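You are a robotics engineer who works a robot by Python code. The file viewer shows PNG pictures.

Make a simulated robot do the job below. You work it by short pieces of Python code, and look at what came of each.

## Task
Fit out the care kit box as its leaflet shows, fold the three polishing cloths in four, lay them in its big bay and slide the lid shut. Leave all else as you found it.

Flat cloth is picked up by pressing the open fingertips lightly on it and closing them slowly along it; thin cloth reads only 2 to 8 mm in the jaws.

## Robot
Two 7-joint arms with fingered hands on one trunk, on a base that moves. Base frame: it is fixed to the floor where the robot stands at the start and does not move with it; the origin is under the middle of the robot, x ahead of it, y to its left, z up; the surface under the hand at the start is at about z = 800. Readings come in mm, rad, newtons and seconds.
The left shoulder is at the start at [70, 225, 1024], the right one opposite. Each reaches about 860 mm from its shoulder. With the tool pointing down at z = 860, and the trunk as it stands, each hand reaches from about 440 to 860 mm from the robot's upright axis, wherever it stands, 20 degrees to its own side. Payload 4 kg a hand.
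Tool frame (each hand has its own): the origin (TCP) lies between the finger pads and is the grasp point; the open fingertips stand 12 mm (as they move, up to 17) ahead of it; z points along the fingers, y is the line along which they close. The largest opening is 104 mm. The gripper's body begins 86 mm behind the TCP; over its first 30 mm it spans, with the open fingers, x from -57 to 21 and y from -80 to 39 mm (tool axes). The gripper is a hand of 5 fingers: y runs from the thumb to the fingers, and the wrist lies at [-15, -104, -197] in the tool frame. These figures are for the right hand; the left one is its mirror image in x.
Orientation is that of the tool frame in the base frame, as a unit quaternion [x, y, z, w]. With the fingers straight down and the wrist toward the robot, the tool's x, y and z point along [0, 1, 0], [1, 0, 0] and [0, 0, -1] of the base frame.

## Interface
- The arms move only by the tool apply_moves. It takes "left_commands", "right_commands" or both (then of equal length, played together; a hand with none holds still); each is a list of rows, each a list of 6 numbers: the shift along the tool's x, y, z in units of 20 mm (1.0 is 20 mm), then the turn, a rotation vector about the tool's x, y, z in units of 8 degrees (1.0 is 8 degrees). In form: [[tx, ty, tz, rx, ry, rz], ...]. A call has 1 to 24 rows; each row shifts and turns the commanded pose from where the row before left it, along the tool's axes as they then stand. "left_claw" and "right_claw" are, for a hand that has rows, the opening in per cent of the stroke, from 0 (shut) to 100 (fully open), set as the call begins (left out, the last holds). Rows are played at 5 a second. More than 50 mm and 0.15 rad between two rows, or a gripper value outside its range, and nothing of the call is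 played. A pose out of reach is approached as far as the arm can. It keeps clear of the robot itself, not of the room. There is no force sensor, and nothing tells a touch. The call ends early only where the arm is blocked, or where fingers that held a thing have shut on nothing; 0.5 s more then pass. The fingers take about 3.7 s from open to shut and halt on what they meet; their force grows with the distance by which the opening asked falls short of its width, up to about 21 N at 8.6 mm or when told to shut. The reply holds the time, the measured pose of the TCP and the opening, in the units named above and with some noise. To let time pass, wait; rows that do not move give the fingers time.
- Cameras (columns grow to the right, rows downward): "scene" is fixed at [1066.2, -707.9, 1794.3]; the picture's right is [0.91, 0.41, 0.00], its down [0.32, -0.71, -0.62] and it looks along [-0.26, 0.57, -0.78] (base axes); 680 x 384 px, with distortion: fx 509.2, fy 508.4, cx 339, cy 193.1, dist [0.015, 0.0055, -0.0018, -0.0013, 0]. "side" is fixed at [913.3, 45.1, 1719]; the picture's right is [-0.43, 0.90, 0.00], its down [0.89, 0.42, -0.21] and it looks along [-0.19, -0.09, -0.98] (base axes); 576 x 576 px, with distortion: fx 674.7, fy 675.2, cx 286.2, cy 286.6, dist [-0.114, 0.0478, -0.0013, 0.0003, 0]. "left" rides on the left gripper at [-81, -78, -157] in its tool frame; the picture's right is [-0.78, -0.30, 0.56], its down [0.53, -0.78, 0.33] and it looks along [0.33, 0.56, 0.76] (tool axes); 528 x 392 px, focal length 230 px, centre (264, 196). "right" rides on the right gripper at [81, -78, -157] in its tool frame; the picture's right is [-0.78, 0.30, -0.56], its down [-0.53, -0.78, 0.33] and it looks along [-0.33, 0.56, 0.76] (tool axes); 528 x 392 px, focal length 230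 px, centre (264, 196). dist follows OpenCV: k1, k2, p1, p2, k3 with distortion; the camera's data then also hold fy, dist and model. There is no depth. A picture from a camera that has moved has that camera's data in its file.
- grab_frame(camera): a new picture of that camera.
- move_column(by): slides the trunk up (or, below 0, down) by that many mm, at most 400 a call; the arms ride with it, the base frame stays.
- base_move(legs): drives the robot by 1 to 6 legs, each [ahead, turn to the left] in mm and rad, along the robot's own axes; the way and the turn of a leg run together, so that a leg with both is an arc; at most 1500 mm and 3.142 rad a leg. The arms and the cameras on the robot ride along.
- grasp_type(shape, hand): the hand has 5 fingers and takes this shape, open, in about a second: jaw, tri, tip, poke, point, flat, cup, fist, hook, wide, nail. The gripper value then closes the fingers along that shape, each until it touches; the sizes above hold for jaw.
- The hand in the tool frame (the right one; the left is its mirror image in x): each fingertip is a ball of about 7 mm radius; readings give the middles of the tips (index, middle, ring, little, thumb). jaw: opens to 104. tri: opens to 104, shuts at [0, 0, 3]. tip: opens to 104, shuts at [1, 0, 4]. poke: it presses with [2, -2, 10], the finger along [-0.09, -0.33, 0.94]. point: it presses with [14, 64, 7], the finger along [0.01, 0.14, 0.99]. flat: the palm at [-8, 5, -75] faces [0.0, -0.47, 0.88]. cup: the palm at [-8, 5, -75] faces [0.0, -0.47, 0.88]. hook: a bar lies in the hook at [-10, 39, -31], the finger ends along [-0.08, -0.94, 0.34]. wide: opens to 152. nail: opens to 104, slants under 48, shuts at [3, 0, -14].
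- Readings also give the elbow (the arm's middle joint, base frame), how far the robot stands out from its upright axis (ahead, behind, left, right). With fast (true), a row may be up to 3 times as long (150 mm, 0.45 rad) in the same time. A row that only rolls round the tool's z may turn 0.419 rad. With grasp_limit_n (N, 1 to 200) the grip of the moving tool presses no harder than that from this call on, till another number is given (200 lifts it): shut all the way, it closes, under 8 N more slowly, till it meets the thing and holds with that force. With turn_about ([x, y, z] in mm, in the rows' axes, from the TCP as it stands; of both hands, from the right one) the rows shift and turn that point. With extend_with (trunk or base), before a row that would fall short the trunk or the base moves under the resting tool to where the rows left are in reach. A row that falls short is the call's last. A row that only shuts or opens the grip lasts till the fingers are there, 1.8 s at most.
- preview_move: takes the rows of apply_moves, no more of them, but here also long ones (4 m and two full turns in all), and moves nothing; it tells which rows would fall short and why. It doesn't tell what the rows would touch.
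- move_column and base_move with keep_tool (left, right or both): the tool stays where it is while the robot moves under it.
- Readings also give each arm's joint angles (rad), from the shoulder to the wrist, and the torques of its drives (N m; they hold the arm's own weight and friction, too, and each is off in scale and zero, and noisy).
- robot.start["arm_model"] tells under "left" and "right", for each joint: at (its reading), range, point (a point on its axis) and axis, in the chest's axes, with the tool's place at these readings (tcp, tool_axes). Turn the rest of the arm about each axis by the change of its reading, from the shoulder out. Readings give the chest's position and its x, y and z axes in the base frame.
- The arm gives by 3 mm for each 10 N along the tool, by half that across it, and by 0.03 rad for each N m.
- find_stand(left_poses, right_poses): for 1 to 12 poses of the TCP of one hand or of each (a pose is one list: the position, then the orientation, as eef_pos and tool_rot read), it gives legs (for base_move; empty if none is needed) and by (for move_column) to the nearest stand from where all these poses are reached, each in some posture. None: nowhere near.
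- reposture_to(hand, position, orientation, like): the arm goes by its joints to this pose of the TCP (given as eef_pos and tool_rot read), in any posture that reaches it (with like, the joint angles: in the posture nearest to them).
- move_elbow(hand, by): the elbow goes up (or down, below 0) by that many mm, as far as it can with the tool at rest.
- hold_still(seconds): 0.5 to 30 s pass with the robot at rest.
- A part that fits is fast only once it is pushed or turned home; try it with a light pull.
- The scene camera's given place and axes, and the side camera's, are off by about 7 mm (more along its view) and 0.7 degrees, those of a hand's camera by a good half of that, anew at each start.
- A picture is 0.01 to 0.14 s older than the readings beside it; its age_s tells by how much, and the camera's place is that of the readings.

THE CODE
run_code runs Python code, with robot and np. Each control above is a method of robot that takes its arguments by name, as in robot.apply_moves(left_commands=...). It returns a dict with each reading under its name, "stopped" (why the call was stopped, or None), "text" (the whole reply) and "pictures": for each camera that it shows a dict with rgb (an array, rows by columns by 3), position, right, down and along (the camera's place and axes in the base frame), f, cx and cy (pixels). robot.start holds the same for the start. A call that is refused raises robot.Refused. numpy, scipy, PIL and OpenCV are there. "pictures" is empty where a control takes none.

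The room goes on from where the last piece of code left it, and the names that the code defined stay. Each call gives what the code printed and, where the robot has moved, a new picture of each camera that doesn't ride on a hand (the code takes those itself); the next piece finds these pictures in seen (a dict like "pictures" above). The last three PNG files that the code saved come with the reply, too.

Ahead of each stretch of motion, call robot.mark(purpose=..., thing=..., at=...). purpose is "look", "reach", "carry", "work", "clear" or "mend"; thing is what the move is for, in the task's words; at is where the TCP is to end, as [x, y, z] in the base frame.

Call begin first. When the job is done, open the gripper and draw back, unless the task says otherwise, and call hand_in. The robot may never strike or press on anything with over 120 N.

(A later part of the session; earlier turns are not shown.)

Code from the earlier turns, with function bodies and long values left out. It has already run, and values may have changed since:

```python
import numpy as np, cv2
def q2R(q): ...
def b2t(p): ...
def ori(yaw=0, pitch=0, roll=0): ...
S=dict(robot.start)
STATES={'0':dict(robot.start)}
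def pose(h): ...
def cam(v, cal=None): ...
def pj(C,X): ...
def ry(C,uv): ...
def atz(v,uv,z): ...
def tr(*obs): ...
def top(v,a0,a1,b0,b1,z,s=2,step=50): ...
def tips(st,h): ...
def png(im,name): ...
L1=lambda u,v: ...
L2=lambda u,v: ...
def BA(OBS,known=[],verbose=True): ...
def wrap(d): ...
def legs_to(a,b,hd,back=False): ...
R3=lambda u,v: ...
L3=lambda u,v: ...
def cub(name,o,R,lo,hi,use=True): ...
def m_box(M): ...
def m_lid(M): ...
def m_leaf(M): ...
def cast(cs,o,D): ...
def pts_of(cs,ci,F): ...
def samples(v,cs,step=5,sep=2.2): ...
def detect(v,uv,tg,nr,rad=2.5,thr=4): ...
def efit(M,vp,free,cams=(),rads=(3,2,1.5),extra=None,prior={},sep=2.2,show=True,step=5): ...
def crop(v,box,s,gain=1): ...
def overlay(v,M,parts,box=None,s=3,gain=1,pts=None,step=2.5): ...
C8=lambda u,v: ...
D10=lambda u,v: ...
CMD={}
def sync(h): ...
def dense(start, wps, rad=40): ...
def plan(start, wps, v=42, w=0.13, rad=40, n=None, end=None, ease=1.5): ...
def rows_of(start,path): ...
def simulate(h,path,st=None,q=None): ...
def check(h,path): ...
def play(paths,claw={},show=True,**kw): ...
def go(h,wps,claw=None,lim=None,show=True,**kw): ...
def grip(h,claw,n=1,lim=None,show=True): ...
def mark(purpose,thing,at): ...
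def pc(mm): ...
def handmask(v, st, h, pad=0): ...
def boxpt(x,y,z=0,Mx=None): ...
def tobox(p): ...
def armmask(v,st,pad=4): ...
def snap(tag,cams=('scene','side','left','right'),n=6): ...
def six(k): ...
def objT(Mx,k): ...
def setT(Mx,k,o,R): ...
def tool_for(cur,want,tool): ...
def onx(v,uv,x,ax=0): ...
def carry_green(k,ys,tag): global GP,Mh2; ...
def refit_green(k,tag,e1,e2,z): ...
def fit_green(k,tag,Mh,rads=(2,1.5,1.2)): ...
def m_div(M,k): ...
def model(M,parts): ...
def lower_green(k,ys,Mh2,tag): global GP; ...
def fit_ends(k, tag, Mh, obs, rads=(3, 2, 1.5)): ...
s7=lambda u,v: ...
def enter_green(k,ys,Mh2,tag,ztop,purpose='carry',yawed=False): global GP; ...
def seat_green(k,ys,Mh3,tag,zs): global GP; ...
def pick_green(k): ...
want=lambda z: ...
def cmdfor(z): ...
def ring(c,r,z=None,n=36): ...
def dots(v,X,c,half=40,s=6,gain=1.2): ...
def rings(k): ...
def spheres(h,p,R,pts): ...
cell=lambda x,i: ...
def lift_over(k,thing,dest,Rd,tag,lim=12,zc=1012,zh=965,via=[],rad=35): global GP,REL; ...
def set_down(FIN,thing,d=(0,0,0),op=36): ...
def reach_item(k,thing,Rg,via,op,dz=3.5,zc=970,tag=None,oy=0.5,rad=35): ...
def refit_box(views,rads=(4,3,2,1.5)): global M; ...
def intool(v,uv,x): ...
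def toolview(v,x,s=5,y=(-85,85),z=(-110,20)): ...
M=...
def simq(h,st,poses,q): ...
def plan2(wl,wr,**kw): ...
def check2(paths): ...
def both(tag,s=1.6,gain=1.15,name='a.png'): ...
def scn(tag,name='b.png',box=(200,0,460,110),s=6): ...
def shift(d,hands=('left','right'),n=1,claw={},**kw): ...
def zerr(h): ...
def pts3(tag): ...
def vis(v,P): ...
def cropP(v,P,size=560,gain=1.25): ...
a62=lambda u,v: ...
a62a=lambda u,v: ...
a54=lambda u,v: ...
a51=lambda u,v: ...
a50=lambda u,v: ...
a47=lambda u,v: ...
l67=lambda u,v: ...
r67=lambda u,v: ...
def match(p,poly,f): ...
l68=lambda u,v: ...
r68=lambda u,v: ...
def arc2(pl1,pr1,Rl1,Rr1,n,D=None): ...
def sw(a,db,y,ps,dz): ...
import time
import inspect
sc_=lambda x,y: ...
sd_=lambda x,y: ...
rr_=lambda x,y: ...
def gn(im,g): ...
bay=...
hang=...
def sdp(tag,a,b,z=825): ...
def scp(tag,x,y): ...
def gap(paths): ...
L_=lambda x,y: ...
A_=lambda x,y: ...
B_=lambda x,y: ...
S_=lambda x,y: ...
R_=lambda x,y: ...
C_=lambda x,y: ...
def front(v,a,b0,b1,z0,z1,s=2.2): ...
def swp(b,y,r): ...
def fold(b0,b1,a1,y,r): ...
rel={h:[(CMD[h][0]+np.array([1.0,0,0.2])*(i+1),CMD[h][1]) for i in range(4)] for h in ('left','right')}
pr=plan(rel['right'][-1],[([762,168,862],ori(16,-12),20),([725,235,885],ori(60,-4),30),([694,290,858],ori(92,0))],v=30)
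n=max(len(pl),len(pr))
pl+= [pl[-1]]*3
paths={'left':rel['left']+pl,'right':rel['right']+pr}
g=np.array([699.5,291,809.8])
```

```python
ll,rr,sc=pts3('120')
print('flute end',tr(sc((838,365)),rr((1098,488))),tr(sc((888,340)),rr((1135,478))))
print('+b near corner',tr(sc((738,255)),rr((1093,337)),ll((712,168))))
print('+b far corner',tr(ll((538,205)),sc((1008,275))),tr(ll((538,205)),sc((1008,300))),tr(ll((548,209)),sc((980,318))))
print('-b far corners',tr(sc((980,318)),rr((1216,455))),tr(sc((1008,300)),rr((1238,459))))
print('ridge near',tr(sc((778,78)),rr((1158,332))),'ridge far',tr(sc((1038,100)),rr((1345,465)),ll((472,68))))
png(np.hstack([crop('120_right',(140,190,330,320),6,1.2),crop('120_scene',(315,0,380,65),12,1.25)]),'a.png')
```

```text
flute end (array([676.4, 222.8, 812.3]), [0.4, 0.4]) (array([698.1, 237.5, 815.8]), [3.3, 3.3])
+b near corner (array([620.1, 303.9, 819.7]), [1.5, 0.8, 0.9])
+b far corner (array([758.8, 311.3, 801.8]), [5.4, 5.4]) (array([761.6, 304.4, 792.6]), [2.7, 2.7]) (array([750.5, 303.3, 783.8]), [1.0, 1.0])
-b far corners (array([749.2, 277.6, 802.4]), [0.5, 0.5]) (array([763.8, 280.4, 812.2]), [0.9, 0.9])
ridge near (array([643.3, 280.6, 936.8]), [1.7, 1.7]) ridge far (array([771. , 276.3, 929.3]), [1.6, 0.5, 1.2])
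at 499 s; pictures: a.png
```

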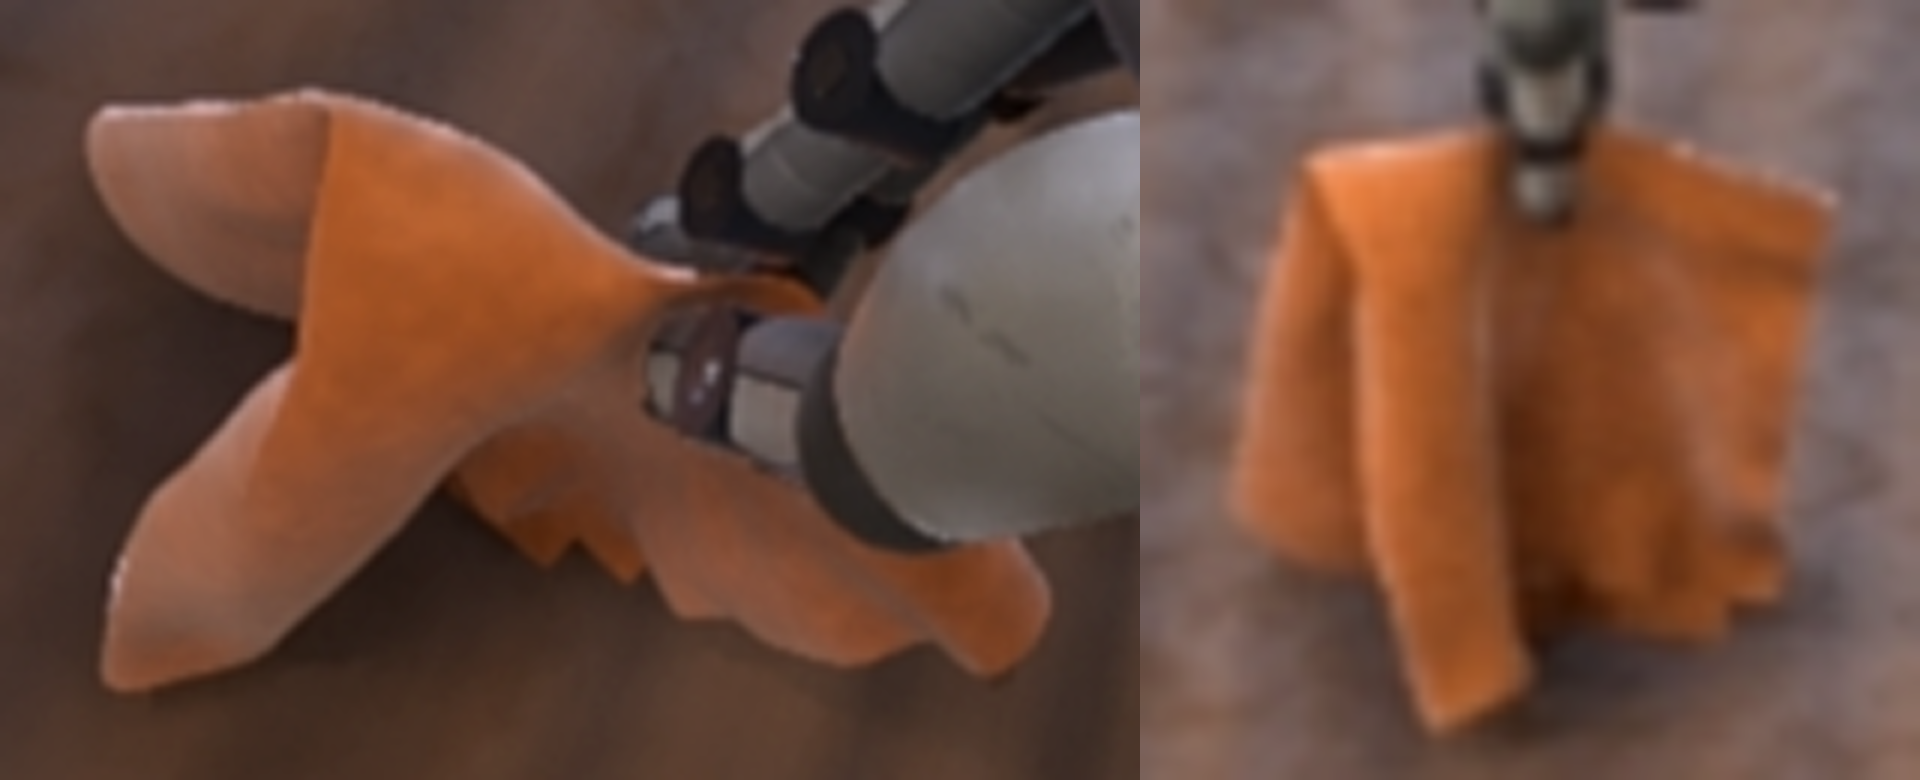

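```python
wps=[((685,215,1035),ori(88,0),70),((653,-110,1062),ori(74,-4),60),((651,-168,982),ori(72,-8),30),((655,-246,974),ori(89.4,-20))]
path=plan(CMD['right'],wps,v=38,end=(80,16))
nxt=plan(path[-1],[((655,-210,950),ori(88,-17)),((655,-155,912),ori(85,-7)),((655,-120,884),ori(82,4))],v=16)
simulate('right',path); simulate('right',path+nxt); ok=check('right',path); print(len(path))
```

```text
sim right rows 21 ikerr 0.000 leaflet 108 swivel 88..98 (end 98) reach 576 limit 0.62 q [1.37, 1.17, -1.59, 1.04, 1.91, -1.39, -1.72]
sim right rows 33 ikerr 0.000 leaflet 42 swivel 88..103 (end 103) reach 576 limit 0.51 q [1.06, 1.09, -1.5, 1.04, 2.35, -1.16, -1.79]
sim right rows 21 ikerr 0.000 leaflet 108 swivel 88..98 (end 98) reach 576 limit 0.62 q [1.37, 1.17, -1.59, 1.04, 1.91, -1.39, -1.72]
preview: every row is in reach
21
at 499 s; pictures: scene, side
```

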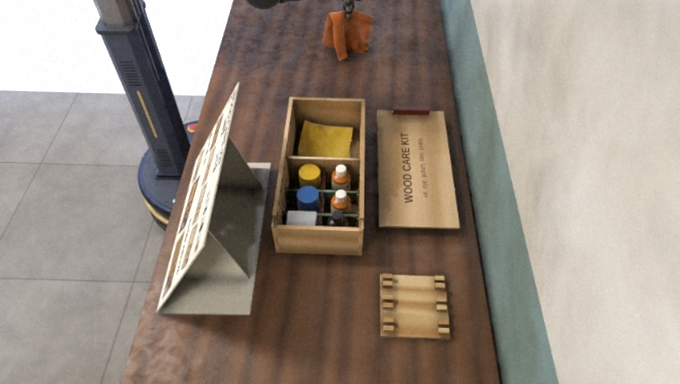

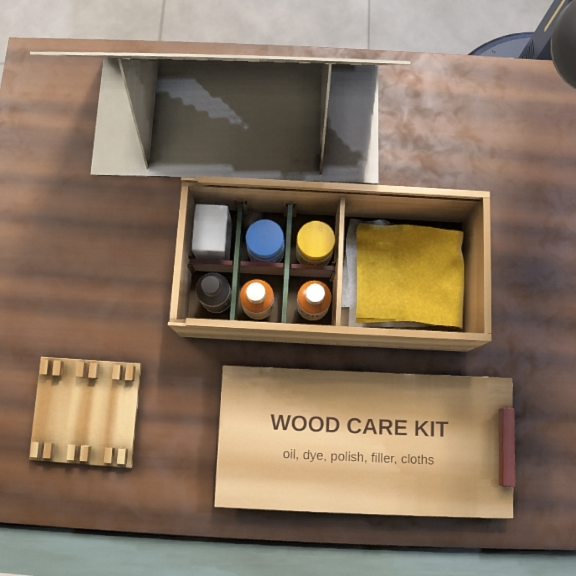

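```python
mark("carry","orange polishing cloth",(655,-120,884))
print([np.round(p[0]).tolist() for p in path[:7]])
play({'right':path[:4]})
time.sleep(1.0)
snap('121',['left','right','scene'])
png(np.hstack([crop('121_right',(140,190,330,320),6,1.2),crop('121_scene',(310,0,375,65),12,1.25)]),'a.png')
```

```text
[[698.0, 283.0, 944.0], [694.0, 263.0, 972.0], [690.0, 238.0, 1000.0], [685.0, 208.0, 1023.0], [681.0, 173.0, 1036.0], [677.0, 136.0, 1042.0], [673.0, 98.0, 1045.0]]
t 500.7 stand [ 137.6  286.4    2.1 1290.4]
  right [ 685.6  209.1 1025. ] [88.5  0.2  0.4] err [0.3 1.  2.5] [0.2 0.4 0.2] w 0.0 elb [ 486.4 -122.3 1252. ] q [1.43, 0.69, -1.57, 1.53, 1.93, -1.0, -0.83]
at 503 s; pictures: scene, side, a.png
```

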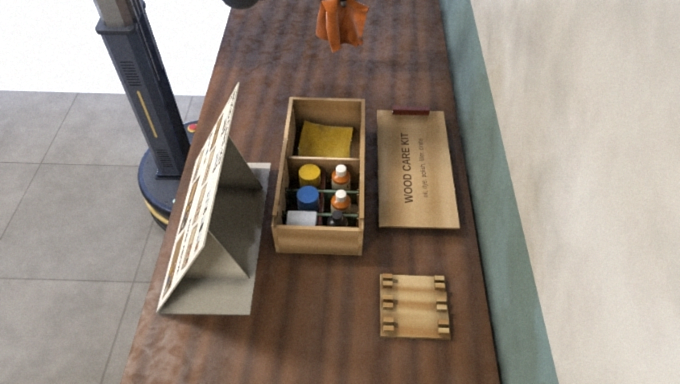

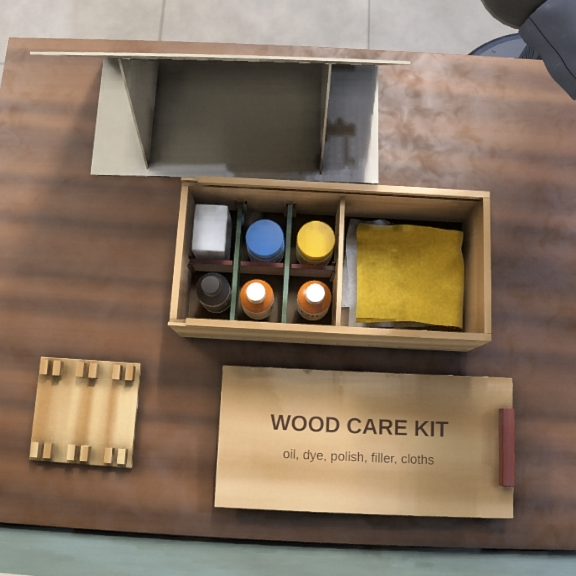

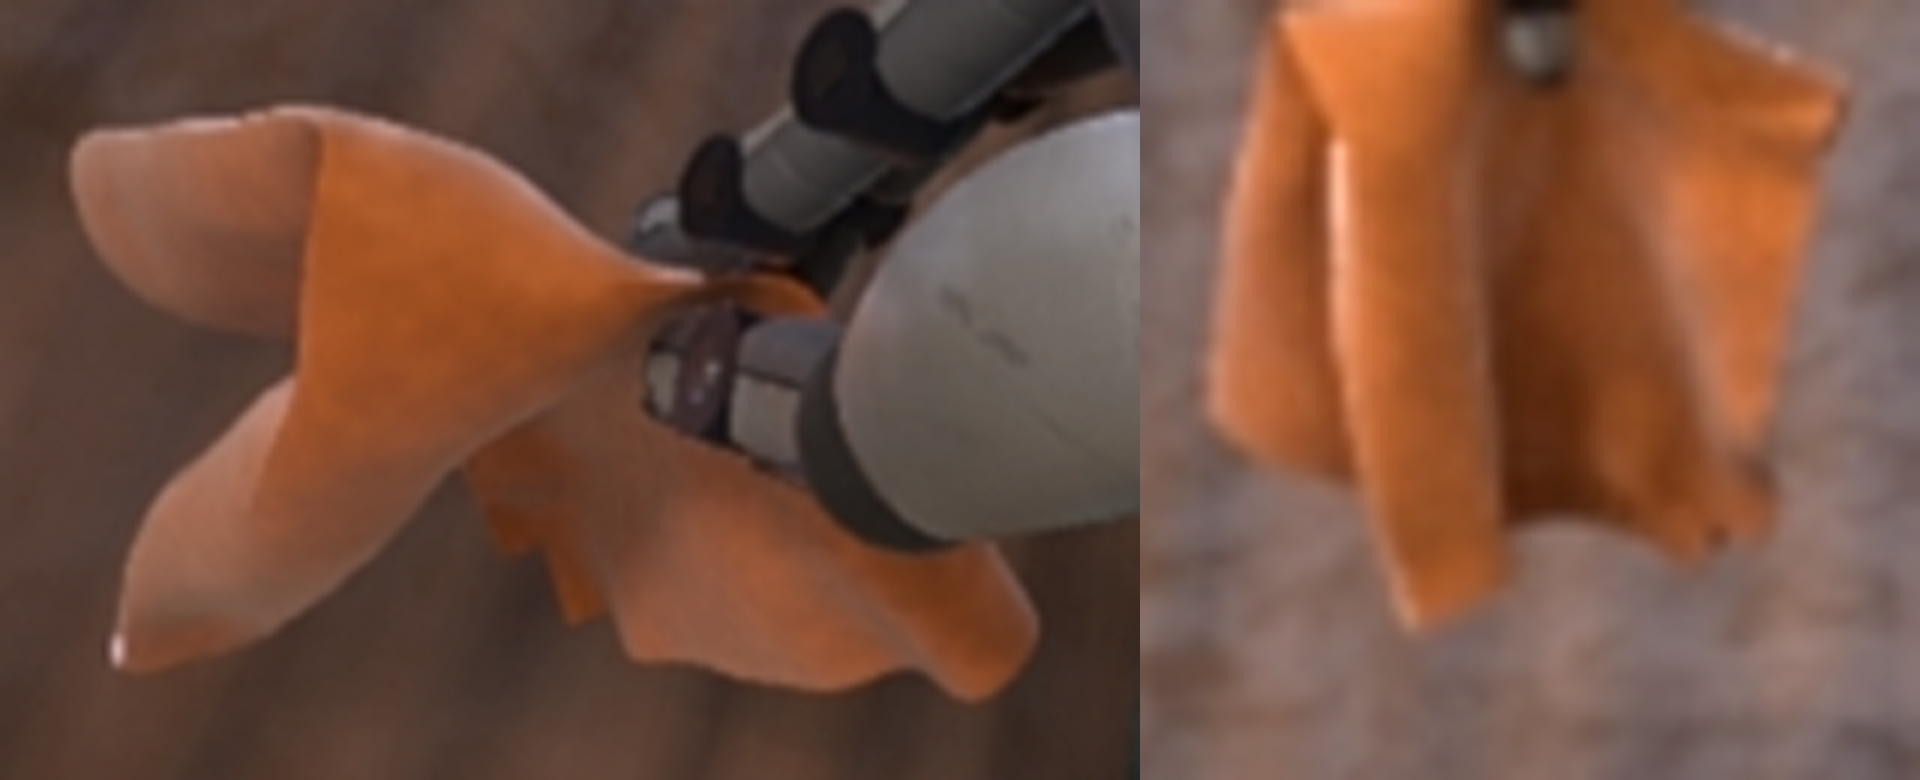

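```python
wps=[((672,110,1050),ori(84,-1),50),((653,-110,1062),ori(74,-4),60),((651,-168,982),ori(72,-8),30),((655,-246,974),ori(89.4,-20))]
path=plan(CMD['right'],wps,v=38,end=(80,16))
if check('right',path):
    play({'right':path})
    hang('122')
```

```text
sim right rows 18 ikerr 0.000 leaflet 108 swivel 90..99 (end 99) reach 576 limit 0.62 q [1.38, 1.17, -1.6, 1.04, 1.91, -1.39, -1.72]
preview: every row is in reach
t 507.1 stand [ 137.1  285.7    2.1 1290.1]
  right [ 656.3 -245.9  975.7] [ 89.6 -20.   -0.1] err [1.3 0.1 1.7] [ 0.  -0.1  0.3] w 0.0 elb [ 371.6 -226.2 1261. ] q [1.37, 1.16, -1.58, 1.03, 1.9, -1.4, -1.72]
at 507 s; pictures: scene, side, a.png, c.png
```

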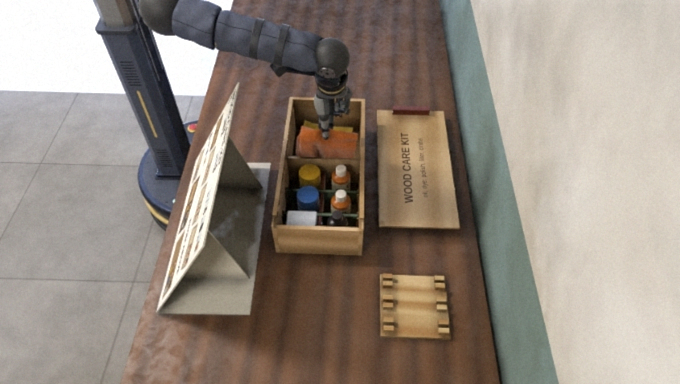

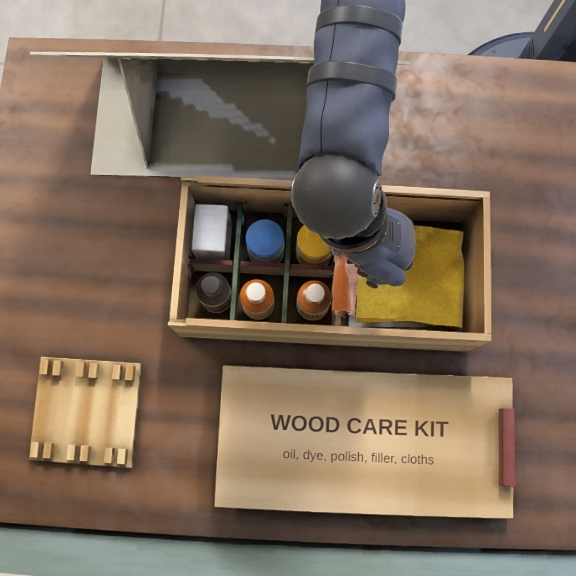

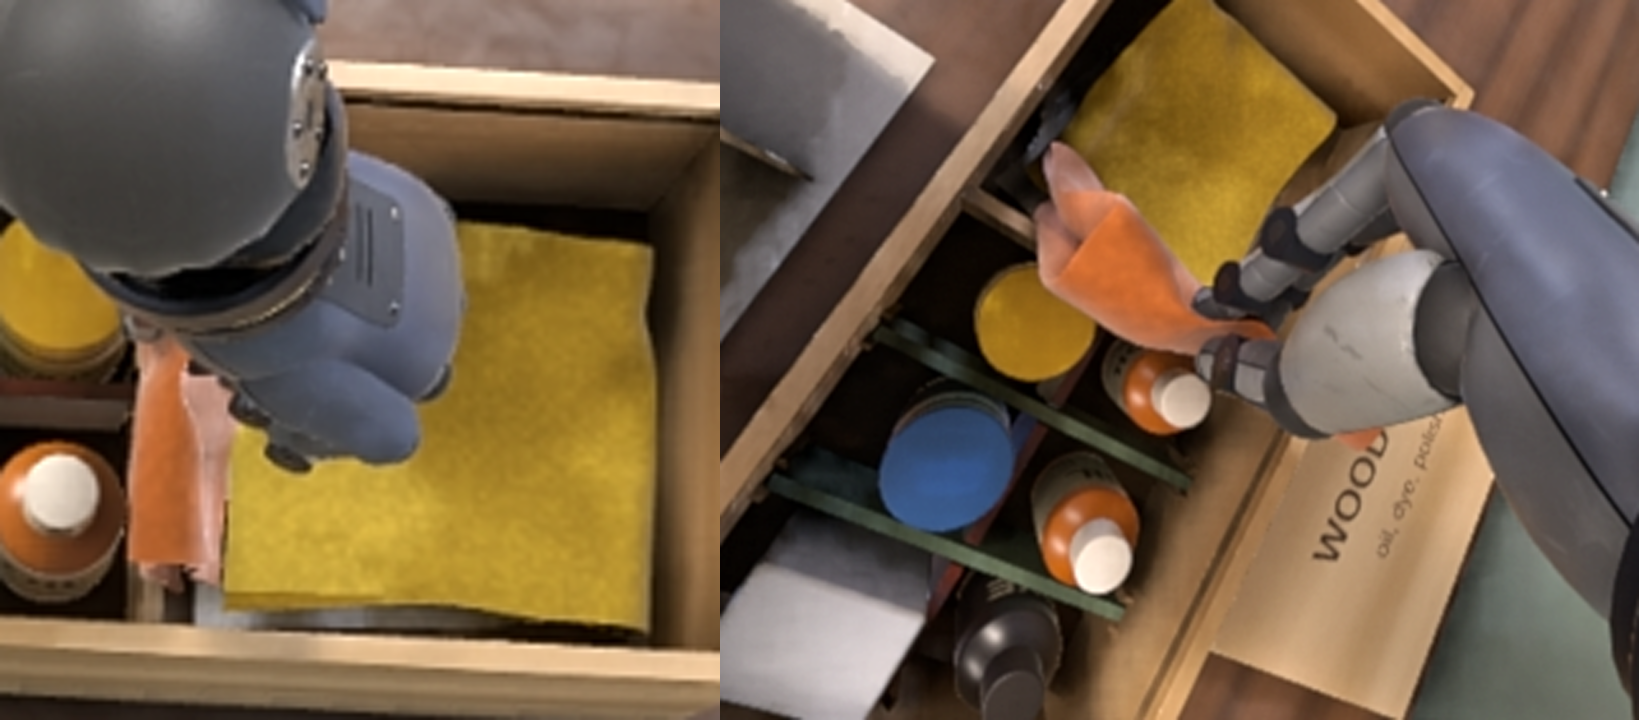

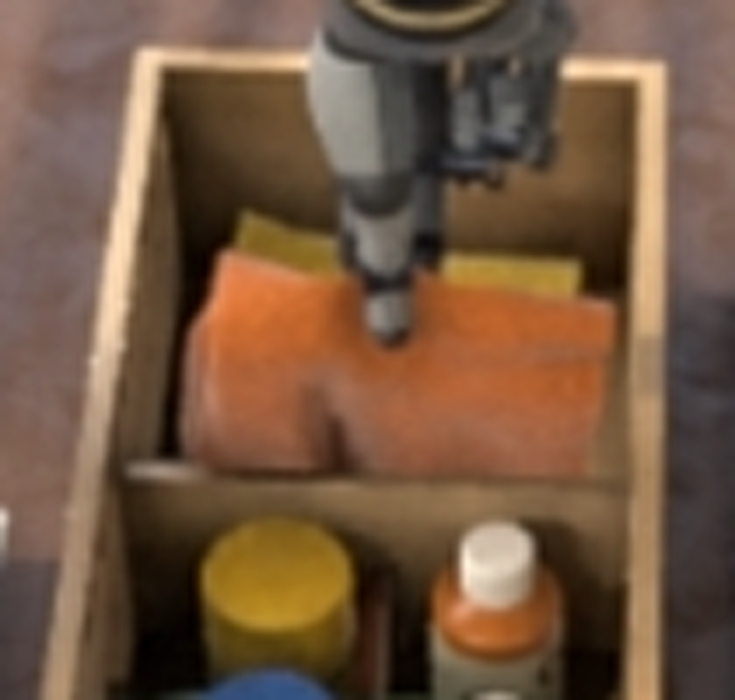

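```python
nxt=plan(CMD['right'],[((656,-238,955),ori(89,-19),15),((656,-203,938),ori(88,-15)),((656,-155,908),ori(86,-6)),((656,-123,878),ori(84,4))],v=15)
if check('right',nxt):
    play({'right':nxt})
    bay('123',z=838)
```

```text
sim right rows 13 ikerr 0.000 leaflet 40 swivel 98..103 (end 103) reach 583 limit 0.52 q [1.05, 1.06, -1.49, 0.99, 2.35, -1.2, -1.84]
preview: every row is in reach
t 510.2 stand [ 137.4  285.8    2.1 1292.8]
  right [ 656.9 -122.3  879.9] [84.2  4.   0.2] err [0.9 0.7 1.9] [-0.   0.2  0.2] w 0.0 elb [ 381.5 -207.6 1203. ] q [1.04, 1.05, -1.46, 0.98, 2.33, -1.21, -1.83]
at 510 s; pictures: scene, side, a.png, b.png
```

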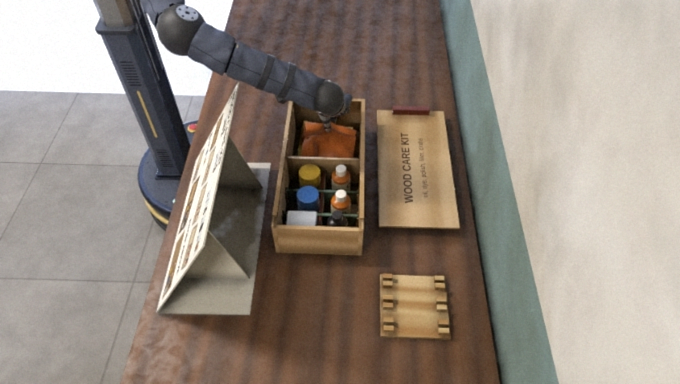

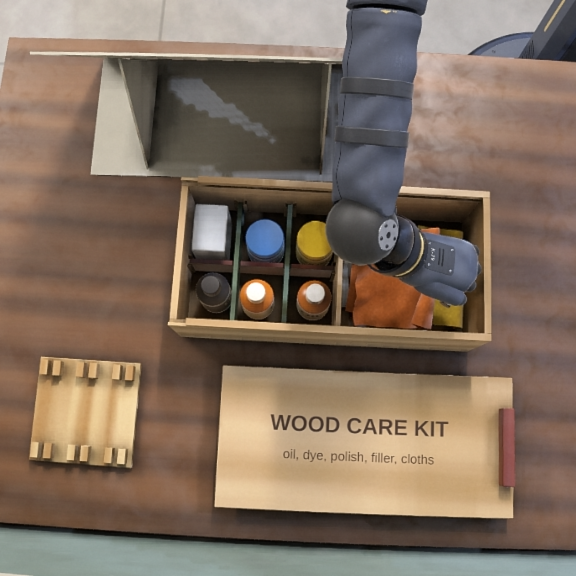

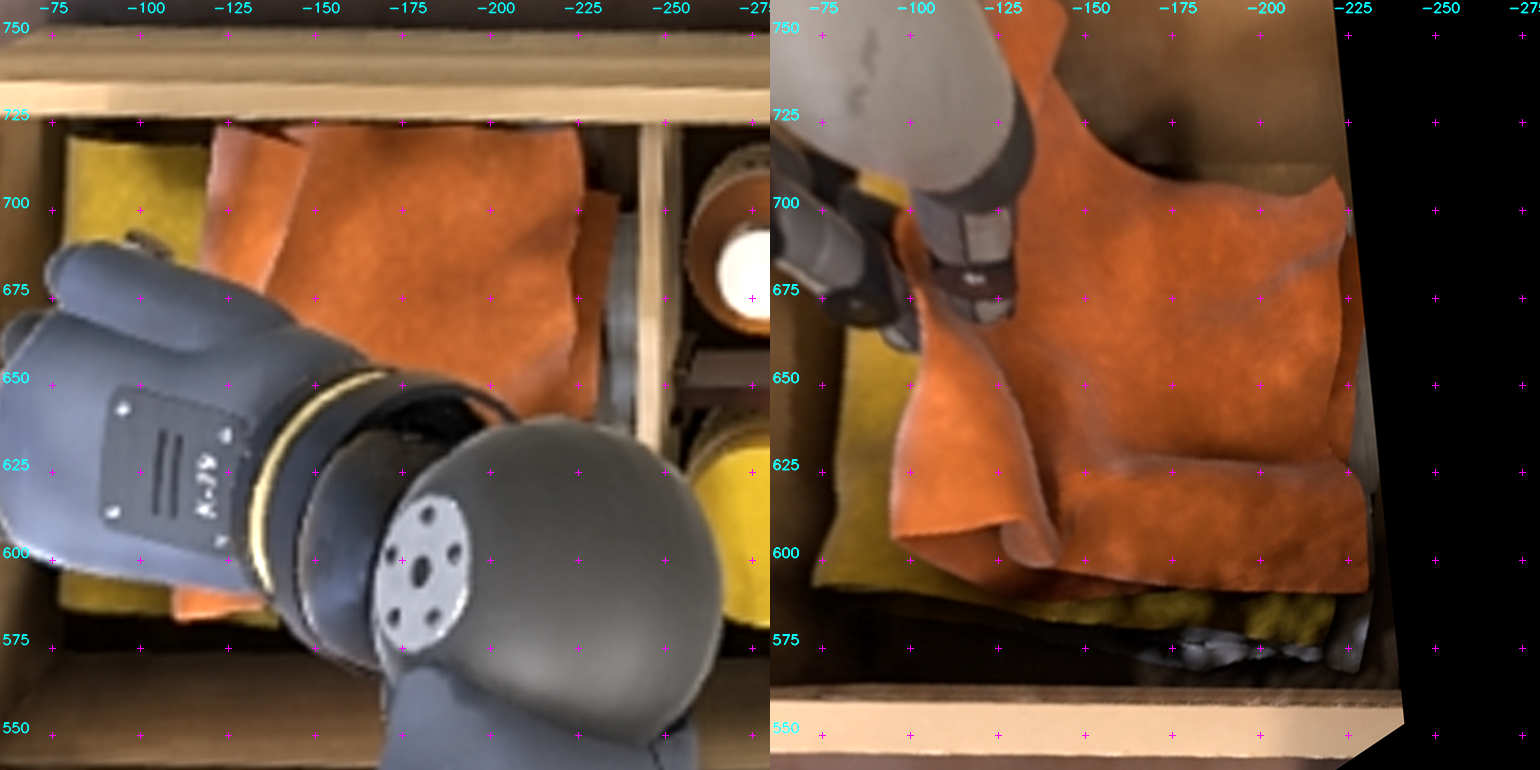

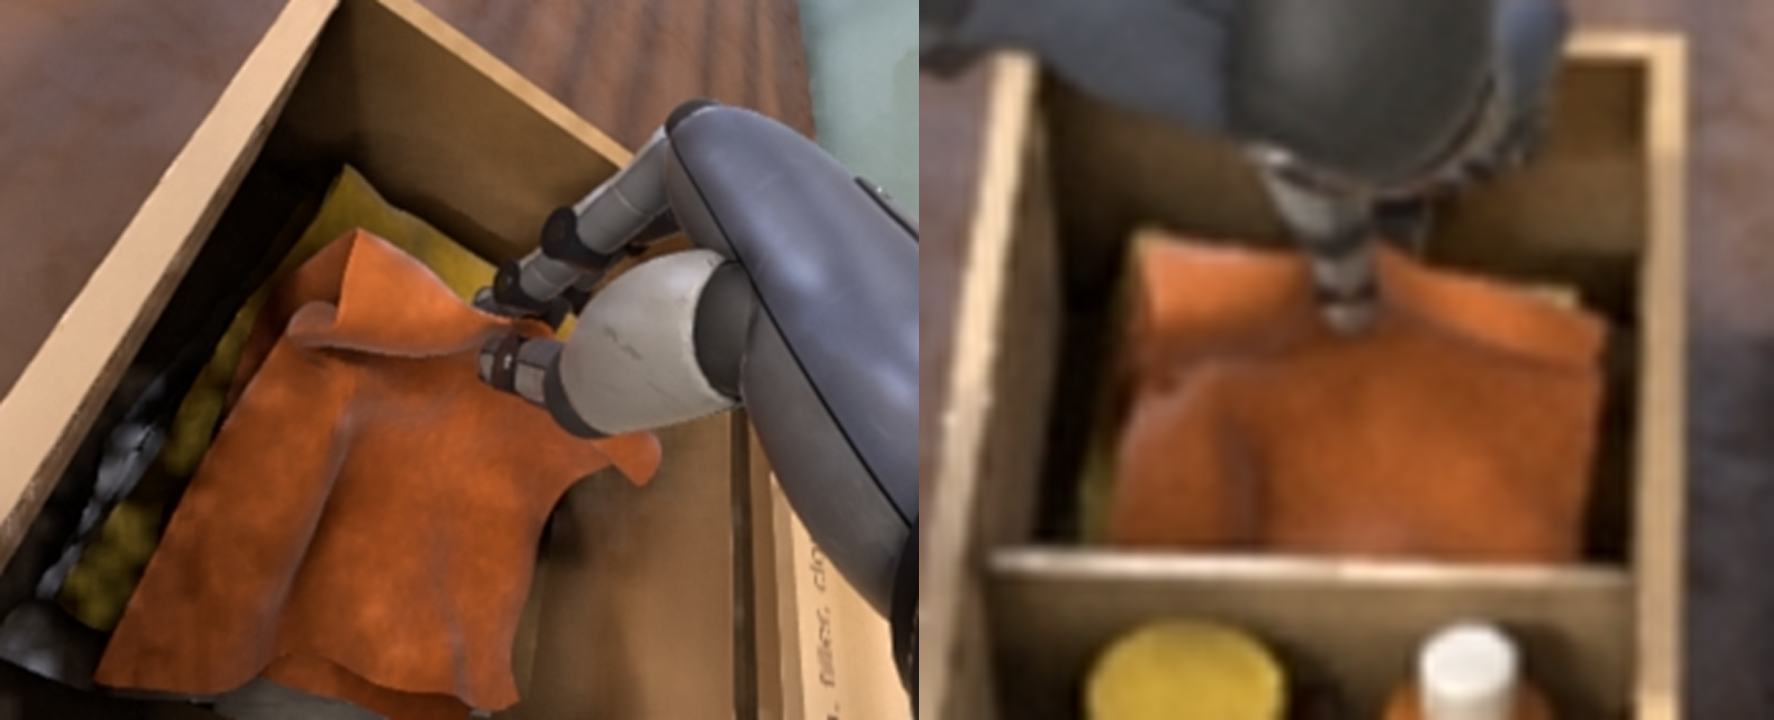

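```python
mark("clear","orange polishing cloth",(656,-122,955))
p0,R0=CMD['right']
path=[(p0+[0,0,1],R0),(p0+[0,0,3],R0),(p0+[0,0,6],R0)]+plan((p0+[0,0,6],R0),[((656,-120,955),ori(82,2))],v=25)
play({'right':path},{'right':pc(19)})
bay('124',z=838)
```

```text
t 512.2 stand [ 137.1  285.6    2.1 1291.1]
  right [ 656.9 -119.6  956.7] [82.2  2.4 -0.1] err [0.9 0.4 1.7] [ 0.4 -0.1  0.2] w 20.6 elb [ 359.3 -229.7 1241. ] q [1.2, 1.18, -1.49, 1.21, 2.26, -1.22, -1.62]
at 512 s; pictures: scene, side, a.png, b.png
```

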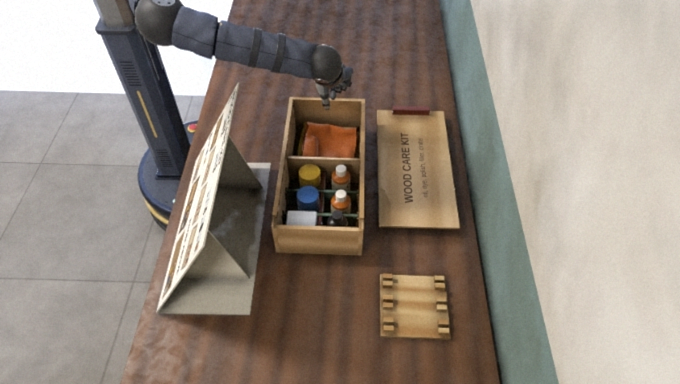

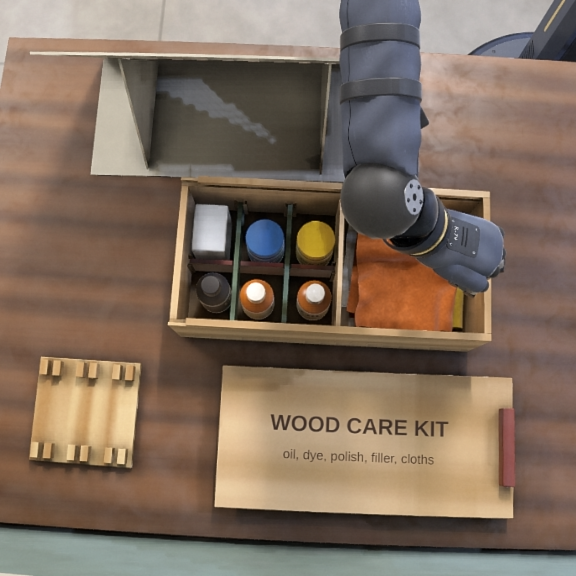

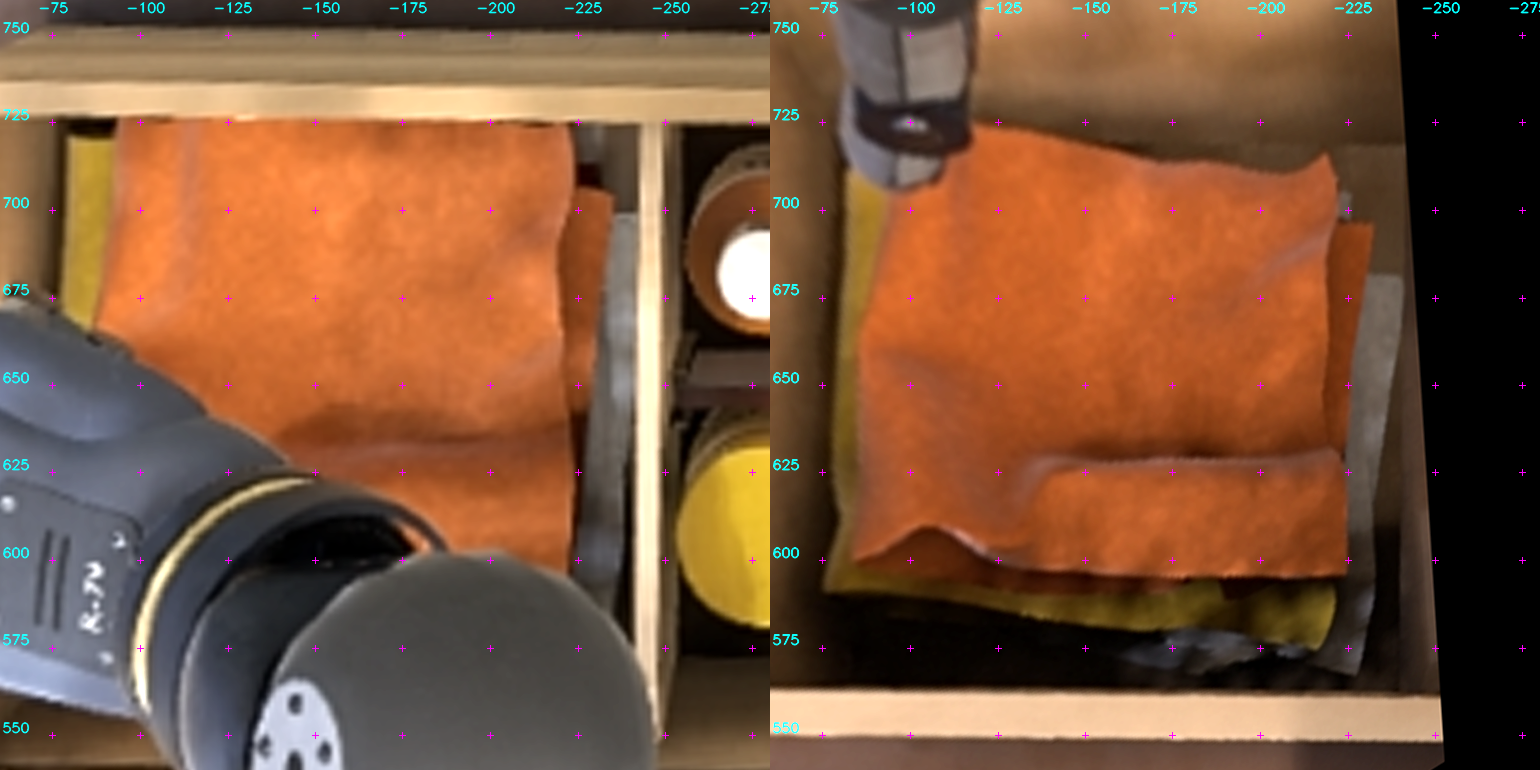

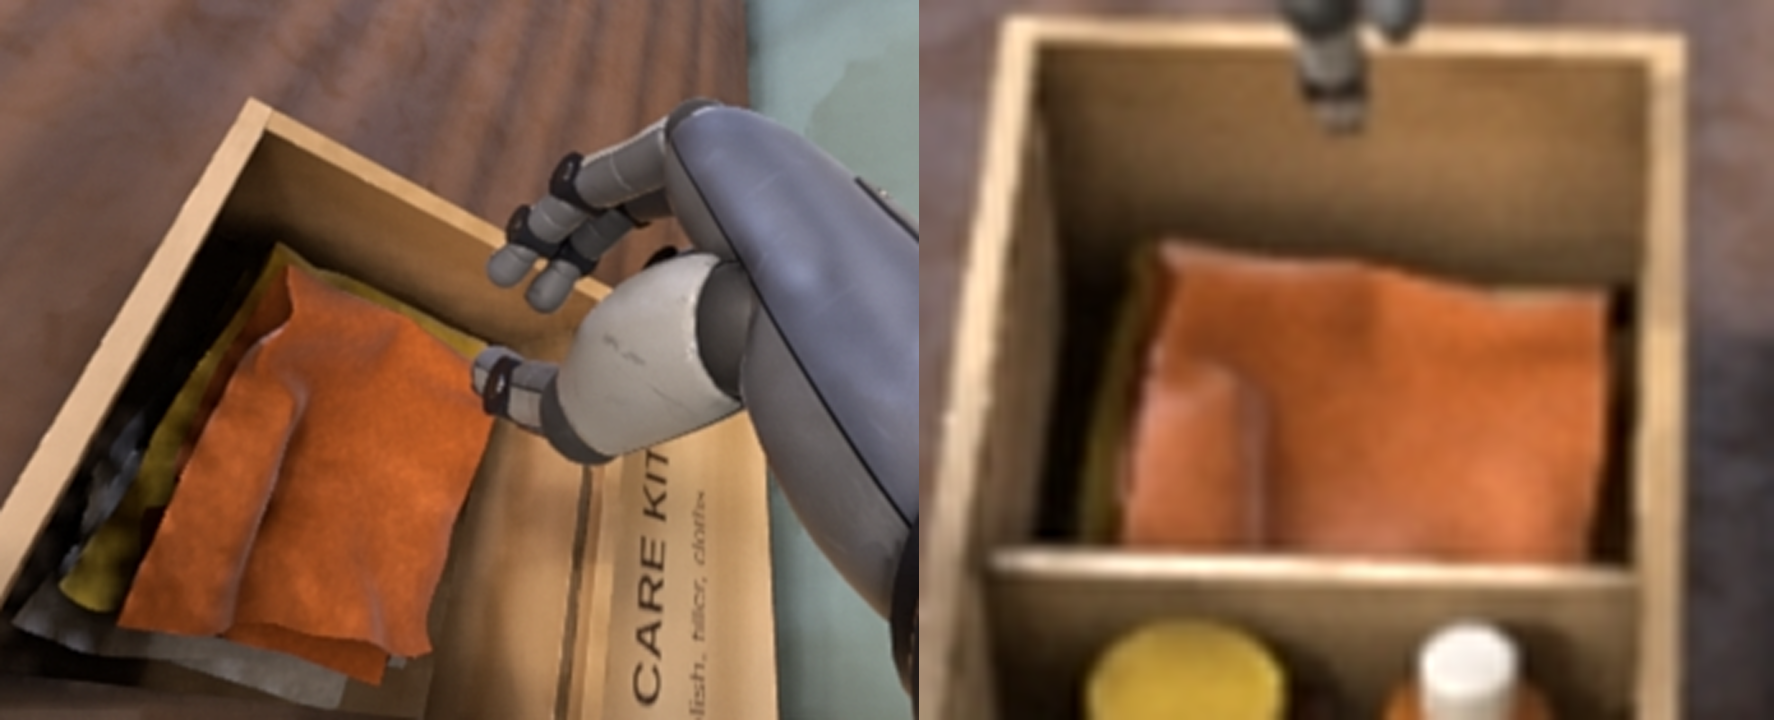

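```python
print({k:(v if not isinstance(v,(list,dict)) or len(str(v))<200 else '...') for k,v in S.items() if k not in ('text','pictures')})
M=efit(M,{'124_side':['lid'],'124_scene':['lid']},['ld_a','ld_b','ld_yaw'])
refit_box(['124_side','124_scene'])
print({k:round(float(v),2) for k,v in M.items() if k.startswith('ld')})
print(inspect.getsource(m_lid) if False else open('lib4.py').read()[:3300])
# finger profile in the tool frame
p,R=pose('right'); C=cam('124_right')
def prof(x,y,xt):
    o,d=ry(C,(60+x/2.553-.5,110+y/2.553-.5)); o=R.T@(o-p); d=R.T@d; return (o+d*(xt-o[0])/d[0]).round(1)
print('thumb IP',prof(497,392,8),'thumb MCP',prof(560,410,10),'index DIP',prof(518,228,17),'PIP',prof(567,175,19),'MCP',prof(685,125,22))
print((tips(S,'right')-p)@R)
print('stool',atz('112_left',(495,330),450),atz('112_left',(525,365),0))
```

```text
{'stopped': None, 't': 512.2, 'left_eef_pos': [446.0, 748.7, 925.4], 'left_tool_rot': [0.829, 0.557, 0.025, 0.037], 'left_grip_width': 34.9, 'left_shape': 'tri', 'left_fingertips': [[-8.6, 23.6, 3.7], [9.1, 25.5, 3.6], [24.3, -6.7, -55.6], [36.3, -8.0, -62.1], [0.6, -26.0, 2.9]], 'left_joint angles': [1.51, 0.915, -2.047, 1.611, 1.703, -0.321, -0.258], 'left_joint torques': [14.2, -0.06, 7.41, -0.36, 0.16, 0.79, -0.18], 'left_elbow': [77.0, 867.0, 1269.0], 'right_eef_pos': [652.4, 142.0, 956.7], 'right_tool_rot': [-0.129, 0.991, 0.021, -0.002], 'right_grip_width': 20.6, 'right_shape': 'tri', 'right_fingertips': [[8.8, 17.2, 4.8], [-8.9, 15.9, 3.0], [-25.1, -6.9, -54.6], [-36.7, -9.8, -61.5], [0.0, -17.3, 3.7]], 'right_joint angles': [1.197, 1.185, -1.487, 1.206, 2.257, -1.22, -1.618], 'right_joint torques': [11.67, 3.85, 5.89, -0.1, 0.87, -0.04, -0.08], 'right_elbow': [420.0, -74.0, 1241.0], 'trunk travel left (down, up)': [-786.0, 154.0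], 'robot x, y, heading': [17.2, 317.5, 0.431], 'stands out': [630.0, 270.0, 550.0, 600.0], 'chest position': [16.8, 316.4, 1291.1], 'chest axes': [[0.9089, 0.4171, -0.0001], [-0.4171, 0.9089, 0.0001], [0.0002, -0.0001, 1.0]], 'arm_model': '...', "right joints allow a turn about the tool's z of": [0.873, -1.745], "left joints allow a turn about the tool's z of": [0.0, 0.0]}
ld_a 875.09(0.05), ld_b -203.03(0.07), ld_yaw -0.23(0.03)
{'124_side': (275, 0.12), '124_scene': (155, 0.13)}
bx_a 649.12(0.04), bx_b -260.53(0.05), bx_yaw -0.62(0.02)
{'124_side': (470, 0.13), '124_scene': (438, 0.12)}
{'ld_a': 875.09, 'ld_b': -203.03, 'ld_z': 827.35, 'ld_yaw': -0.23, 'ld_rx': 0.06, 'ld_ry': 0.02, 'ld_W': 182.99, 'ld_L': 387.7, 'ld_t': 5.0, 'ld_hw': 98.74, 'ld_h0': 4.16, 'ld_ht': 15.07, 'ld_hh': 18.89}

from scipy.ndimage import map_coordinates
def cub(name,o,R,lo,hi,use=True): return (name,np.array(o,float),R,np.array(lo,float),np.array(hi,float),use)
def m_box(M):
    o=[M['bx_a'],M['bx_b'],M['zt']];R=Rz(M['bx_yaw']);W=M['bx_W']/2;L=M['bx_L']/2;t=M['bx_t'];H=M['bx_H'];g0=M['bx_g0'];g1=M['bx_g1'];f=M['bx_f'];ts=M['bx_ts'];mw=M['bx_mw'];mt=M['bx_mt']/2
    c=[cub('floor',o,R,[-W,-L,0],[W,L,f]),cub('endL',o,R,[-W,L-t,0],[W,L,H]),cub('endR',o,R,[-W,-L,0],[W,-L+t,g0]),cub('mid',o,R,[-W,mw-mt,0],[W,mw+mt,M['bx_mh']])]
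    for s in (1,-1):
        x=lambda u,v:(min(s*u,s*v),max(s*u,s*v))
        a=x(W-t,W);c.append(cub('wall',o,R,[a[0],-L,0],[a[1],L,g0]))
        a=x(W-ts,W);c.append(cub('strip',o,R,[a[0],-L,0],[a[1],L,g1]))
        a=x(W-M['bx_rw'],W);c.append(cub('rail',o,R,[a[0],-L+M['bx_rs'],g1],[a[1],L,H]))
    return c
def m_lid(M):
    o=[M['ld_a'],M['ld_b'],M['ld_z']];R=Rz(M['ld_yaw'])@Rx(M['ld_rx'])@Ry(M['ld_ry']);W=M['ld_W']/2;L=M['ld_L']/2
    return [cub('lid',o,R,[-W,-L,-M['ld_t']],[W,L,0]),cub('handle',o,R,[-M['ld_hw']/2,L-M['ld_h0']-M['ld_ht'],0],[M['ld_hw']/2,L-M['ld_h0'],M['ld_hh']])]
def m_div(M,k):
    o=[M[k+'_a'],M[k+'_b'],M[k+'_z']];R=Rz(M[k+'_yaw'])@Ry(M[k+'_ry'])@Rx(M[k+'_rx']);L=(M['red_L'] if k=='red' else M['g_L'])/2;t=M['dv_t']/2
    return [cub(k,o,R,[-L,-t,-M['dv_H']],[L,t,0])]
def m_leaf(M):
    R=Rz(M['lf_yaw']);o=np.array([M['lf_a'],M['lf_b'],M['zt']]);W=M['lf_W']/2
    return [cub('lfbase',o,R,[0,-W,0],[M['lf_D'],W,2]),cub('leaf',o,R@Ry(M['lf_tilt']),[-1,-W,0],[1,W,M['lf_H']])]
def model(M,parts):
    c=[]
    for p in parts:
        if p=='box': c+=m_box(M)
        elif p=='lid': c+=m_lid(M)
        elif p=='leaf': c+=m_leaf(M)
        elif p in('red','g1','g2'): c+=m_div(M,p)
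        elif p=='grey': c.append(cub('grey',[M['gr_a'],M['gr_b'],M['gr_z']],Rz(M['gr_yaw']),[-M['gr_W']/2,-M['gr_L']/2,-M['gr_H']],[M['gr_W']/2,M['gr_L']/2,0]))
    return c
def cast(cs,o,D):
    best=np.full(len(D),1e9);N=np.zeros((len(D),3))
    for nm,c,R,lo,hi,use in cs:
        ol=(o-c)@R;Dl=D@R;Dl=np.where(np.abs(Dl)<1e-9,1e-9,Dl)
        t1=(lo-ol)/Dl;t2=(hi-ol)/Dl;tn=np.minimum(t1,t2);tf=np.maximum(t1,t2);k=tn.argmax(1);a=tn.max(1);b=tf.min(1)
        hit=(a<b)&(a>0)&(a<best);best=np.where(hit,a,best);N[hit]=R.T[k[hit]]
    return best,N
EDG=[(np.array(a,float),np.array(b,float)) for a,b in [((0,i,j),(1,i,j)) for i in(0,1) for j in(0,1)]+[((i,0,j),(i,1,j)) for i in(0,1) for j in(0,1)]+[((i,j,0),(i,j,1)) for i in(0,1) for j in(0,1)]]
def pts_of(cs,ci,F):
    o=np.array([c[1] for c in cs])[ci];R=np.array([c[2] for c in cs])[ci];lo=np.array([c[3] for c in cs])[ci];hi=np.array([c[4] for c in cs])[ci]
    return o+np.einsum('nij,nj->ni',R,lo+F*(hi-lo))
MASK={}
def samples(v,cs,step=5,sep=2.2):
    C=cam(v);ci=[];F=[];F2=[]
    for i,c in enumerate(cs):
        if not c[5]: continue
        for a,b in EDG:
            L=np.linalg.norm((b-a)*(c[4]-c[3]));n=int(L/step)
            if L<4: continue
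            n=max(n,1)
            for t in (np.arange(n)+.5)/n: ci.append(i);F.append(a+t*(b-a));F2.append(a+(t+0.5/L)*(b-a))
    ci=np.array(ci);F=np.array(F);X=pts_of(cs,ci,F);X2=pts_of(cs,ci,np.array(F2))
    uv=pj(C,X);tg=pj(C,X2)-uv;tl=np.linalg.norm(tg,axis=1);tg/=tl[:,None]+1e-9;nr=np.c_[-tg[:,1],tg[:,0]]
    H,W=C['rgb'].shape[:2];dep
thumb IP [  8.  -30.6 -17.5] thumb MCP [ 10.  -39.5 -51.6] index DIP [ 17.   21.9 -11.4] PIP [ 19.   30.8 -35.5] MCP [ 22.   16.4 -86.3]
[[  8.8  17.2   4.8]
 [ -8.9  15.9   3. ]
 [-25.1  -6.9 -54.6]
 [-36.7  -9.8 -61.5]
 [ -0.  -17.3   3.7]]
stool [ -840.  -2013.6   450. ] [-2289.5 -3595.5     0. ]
at 512 s; pictures: none, as the robot has not moved
```

```python
def toolside(v,tag,h,xt,s=6,y0=-70,y1=70,z0=-110,z1=25):
    st=STATES[tag]; p=b2t(st[h+'_eef_pos']); R=np.array([b2t(np.array(c)) -b2t(np.zeros(3)) for c in q2R(st[h+'_tool_rot']).T]).T
    gy,gz=np.meshgrid(y0+np.arange(int((y1-y0)*s))/s,z0+np.arange(int((z1-z0)*s))/s)
    Pw=p+np.c_[np.full(gy.size,xt),gy.ravel(),gz.ravel()]@R.T; C=cam(v); uv=pj(C,Pw)
    im=gn(cv2.remap(C['rgb'],uv[:,0].reshape(gy.shape).astype(np.float32),uv[:,1].reshape(gy.shape).astype(np.float32),cv2.INTER_CUBIC),1.4).copy()
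    for y in range(-60,61,10):
        for z in range(-100,21,10): cv2.drawMarker(im,(int((y-y0)*s),int((z-z0)*s)),(0,255,255) if y and z else (255,0,255),cv2.MARKER_CROSS,5,1)
    print(v,'cam in tool',((C['o']-p)@R).round()); return im
png(np.hstack([toolside('109_left','109','right',5),toolside('111_right','111','left',-3)]),'a.png')
png(np.hstack([toolside('100_right','100','left',-3),toolside('119_right','119','left',-3)]),'b.png')
```

```text
109_left cam in tool [ 169. -109. -222.]
111_right cam in tool [-175.  430. -233.]
100_right cam in tool [-275.  130.  -78.]
119_right cam in tool [-276.  173.  -86.]
at 512 s; pictures: a.png, b.png
```

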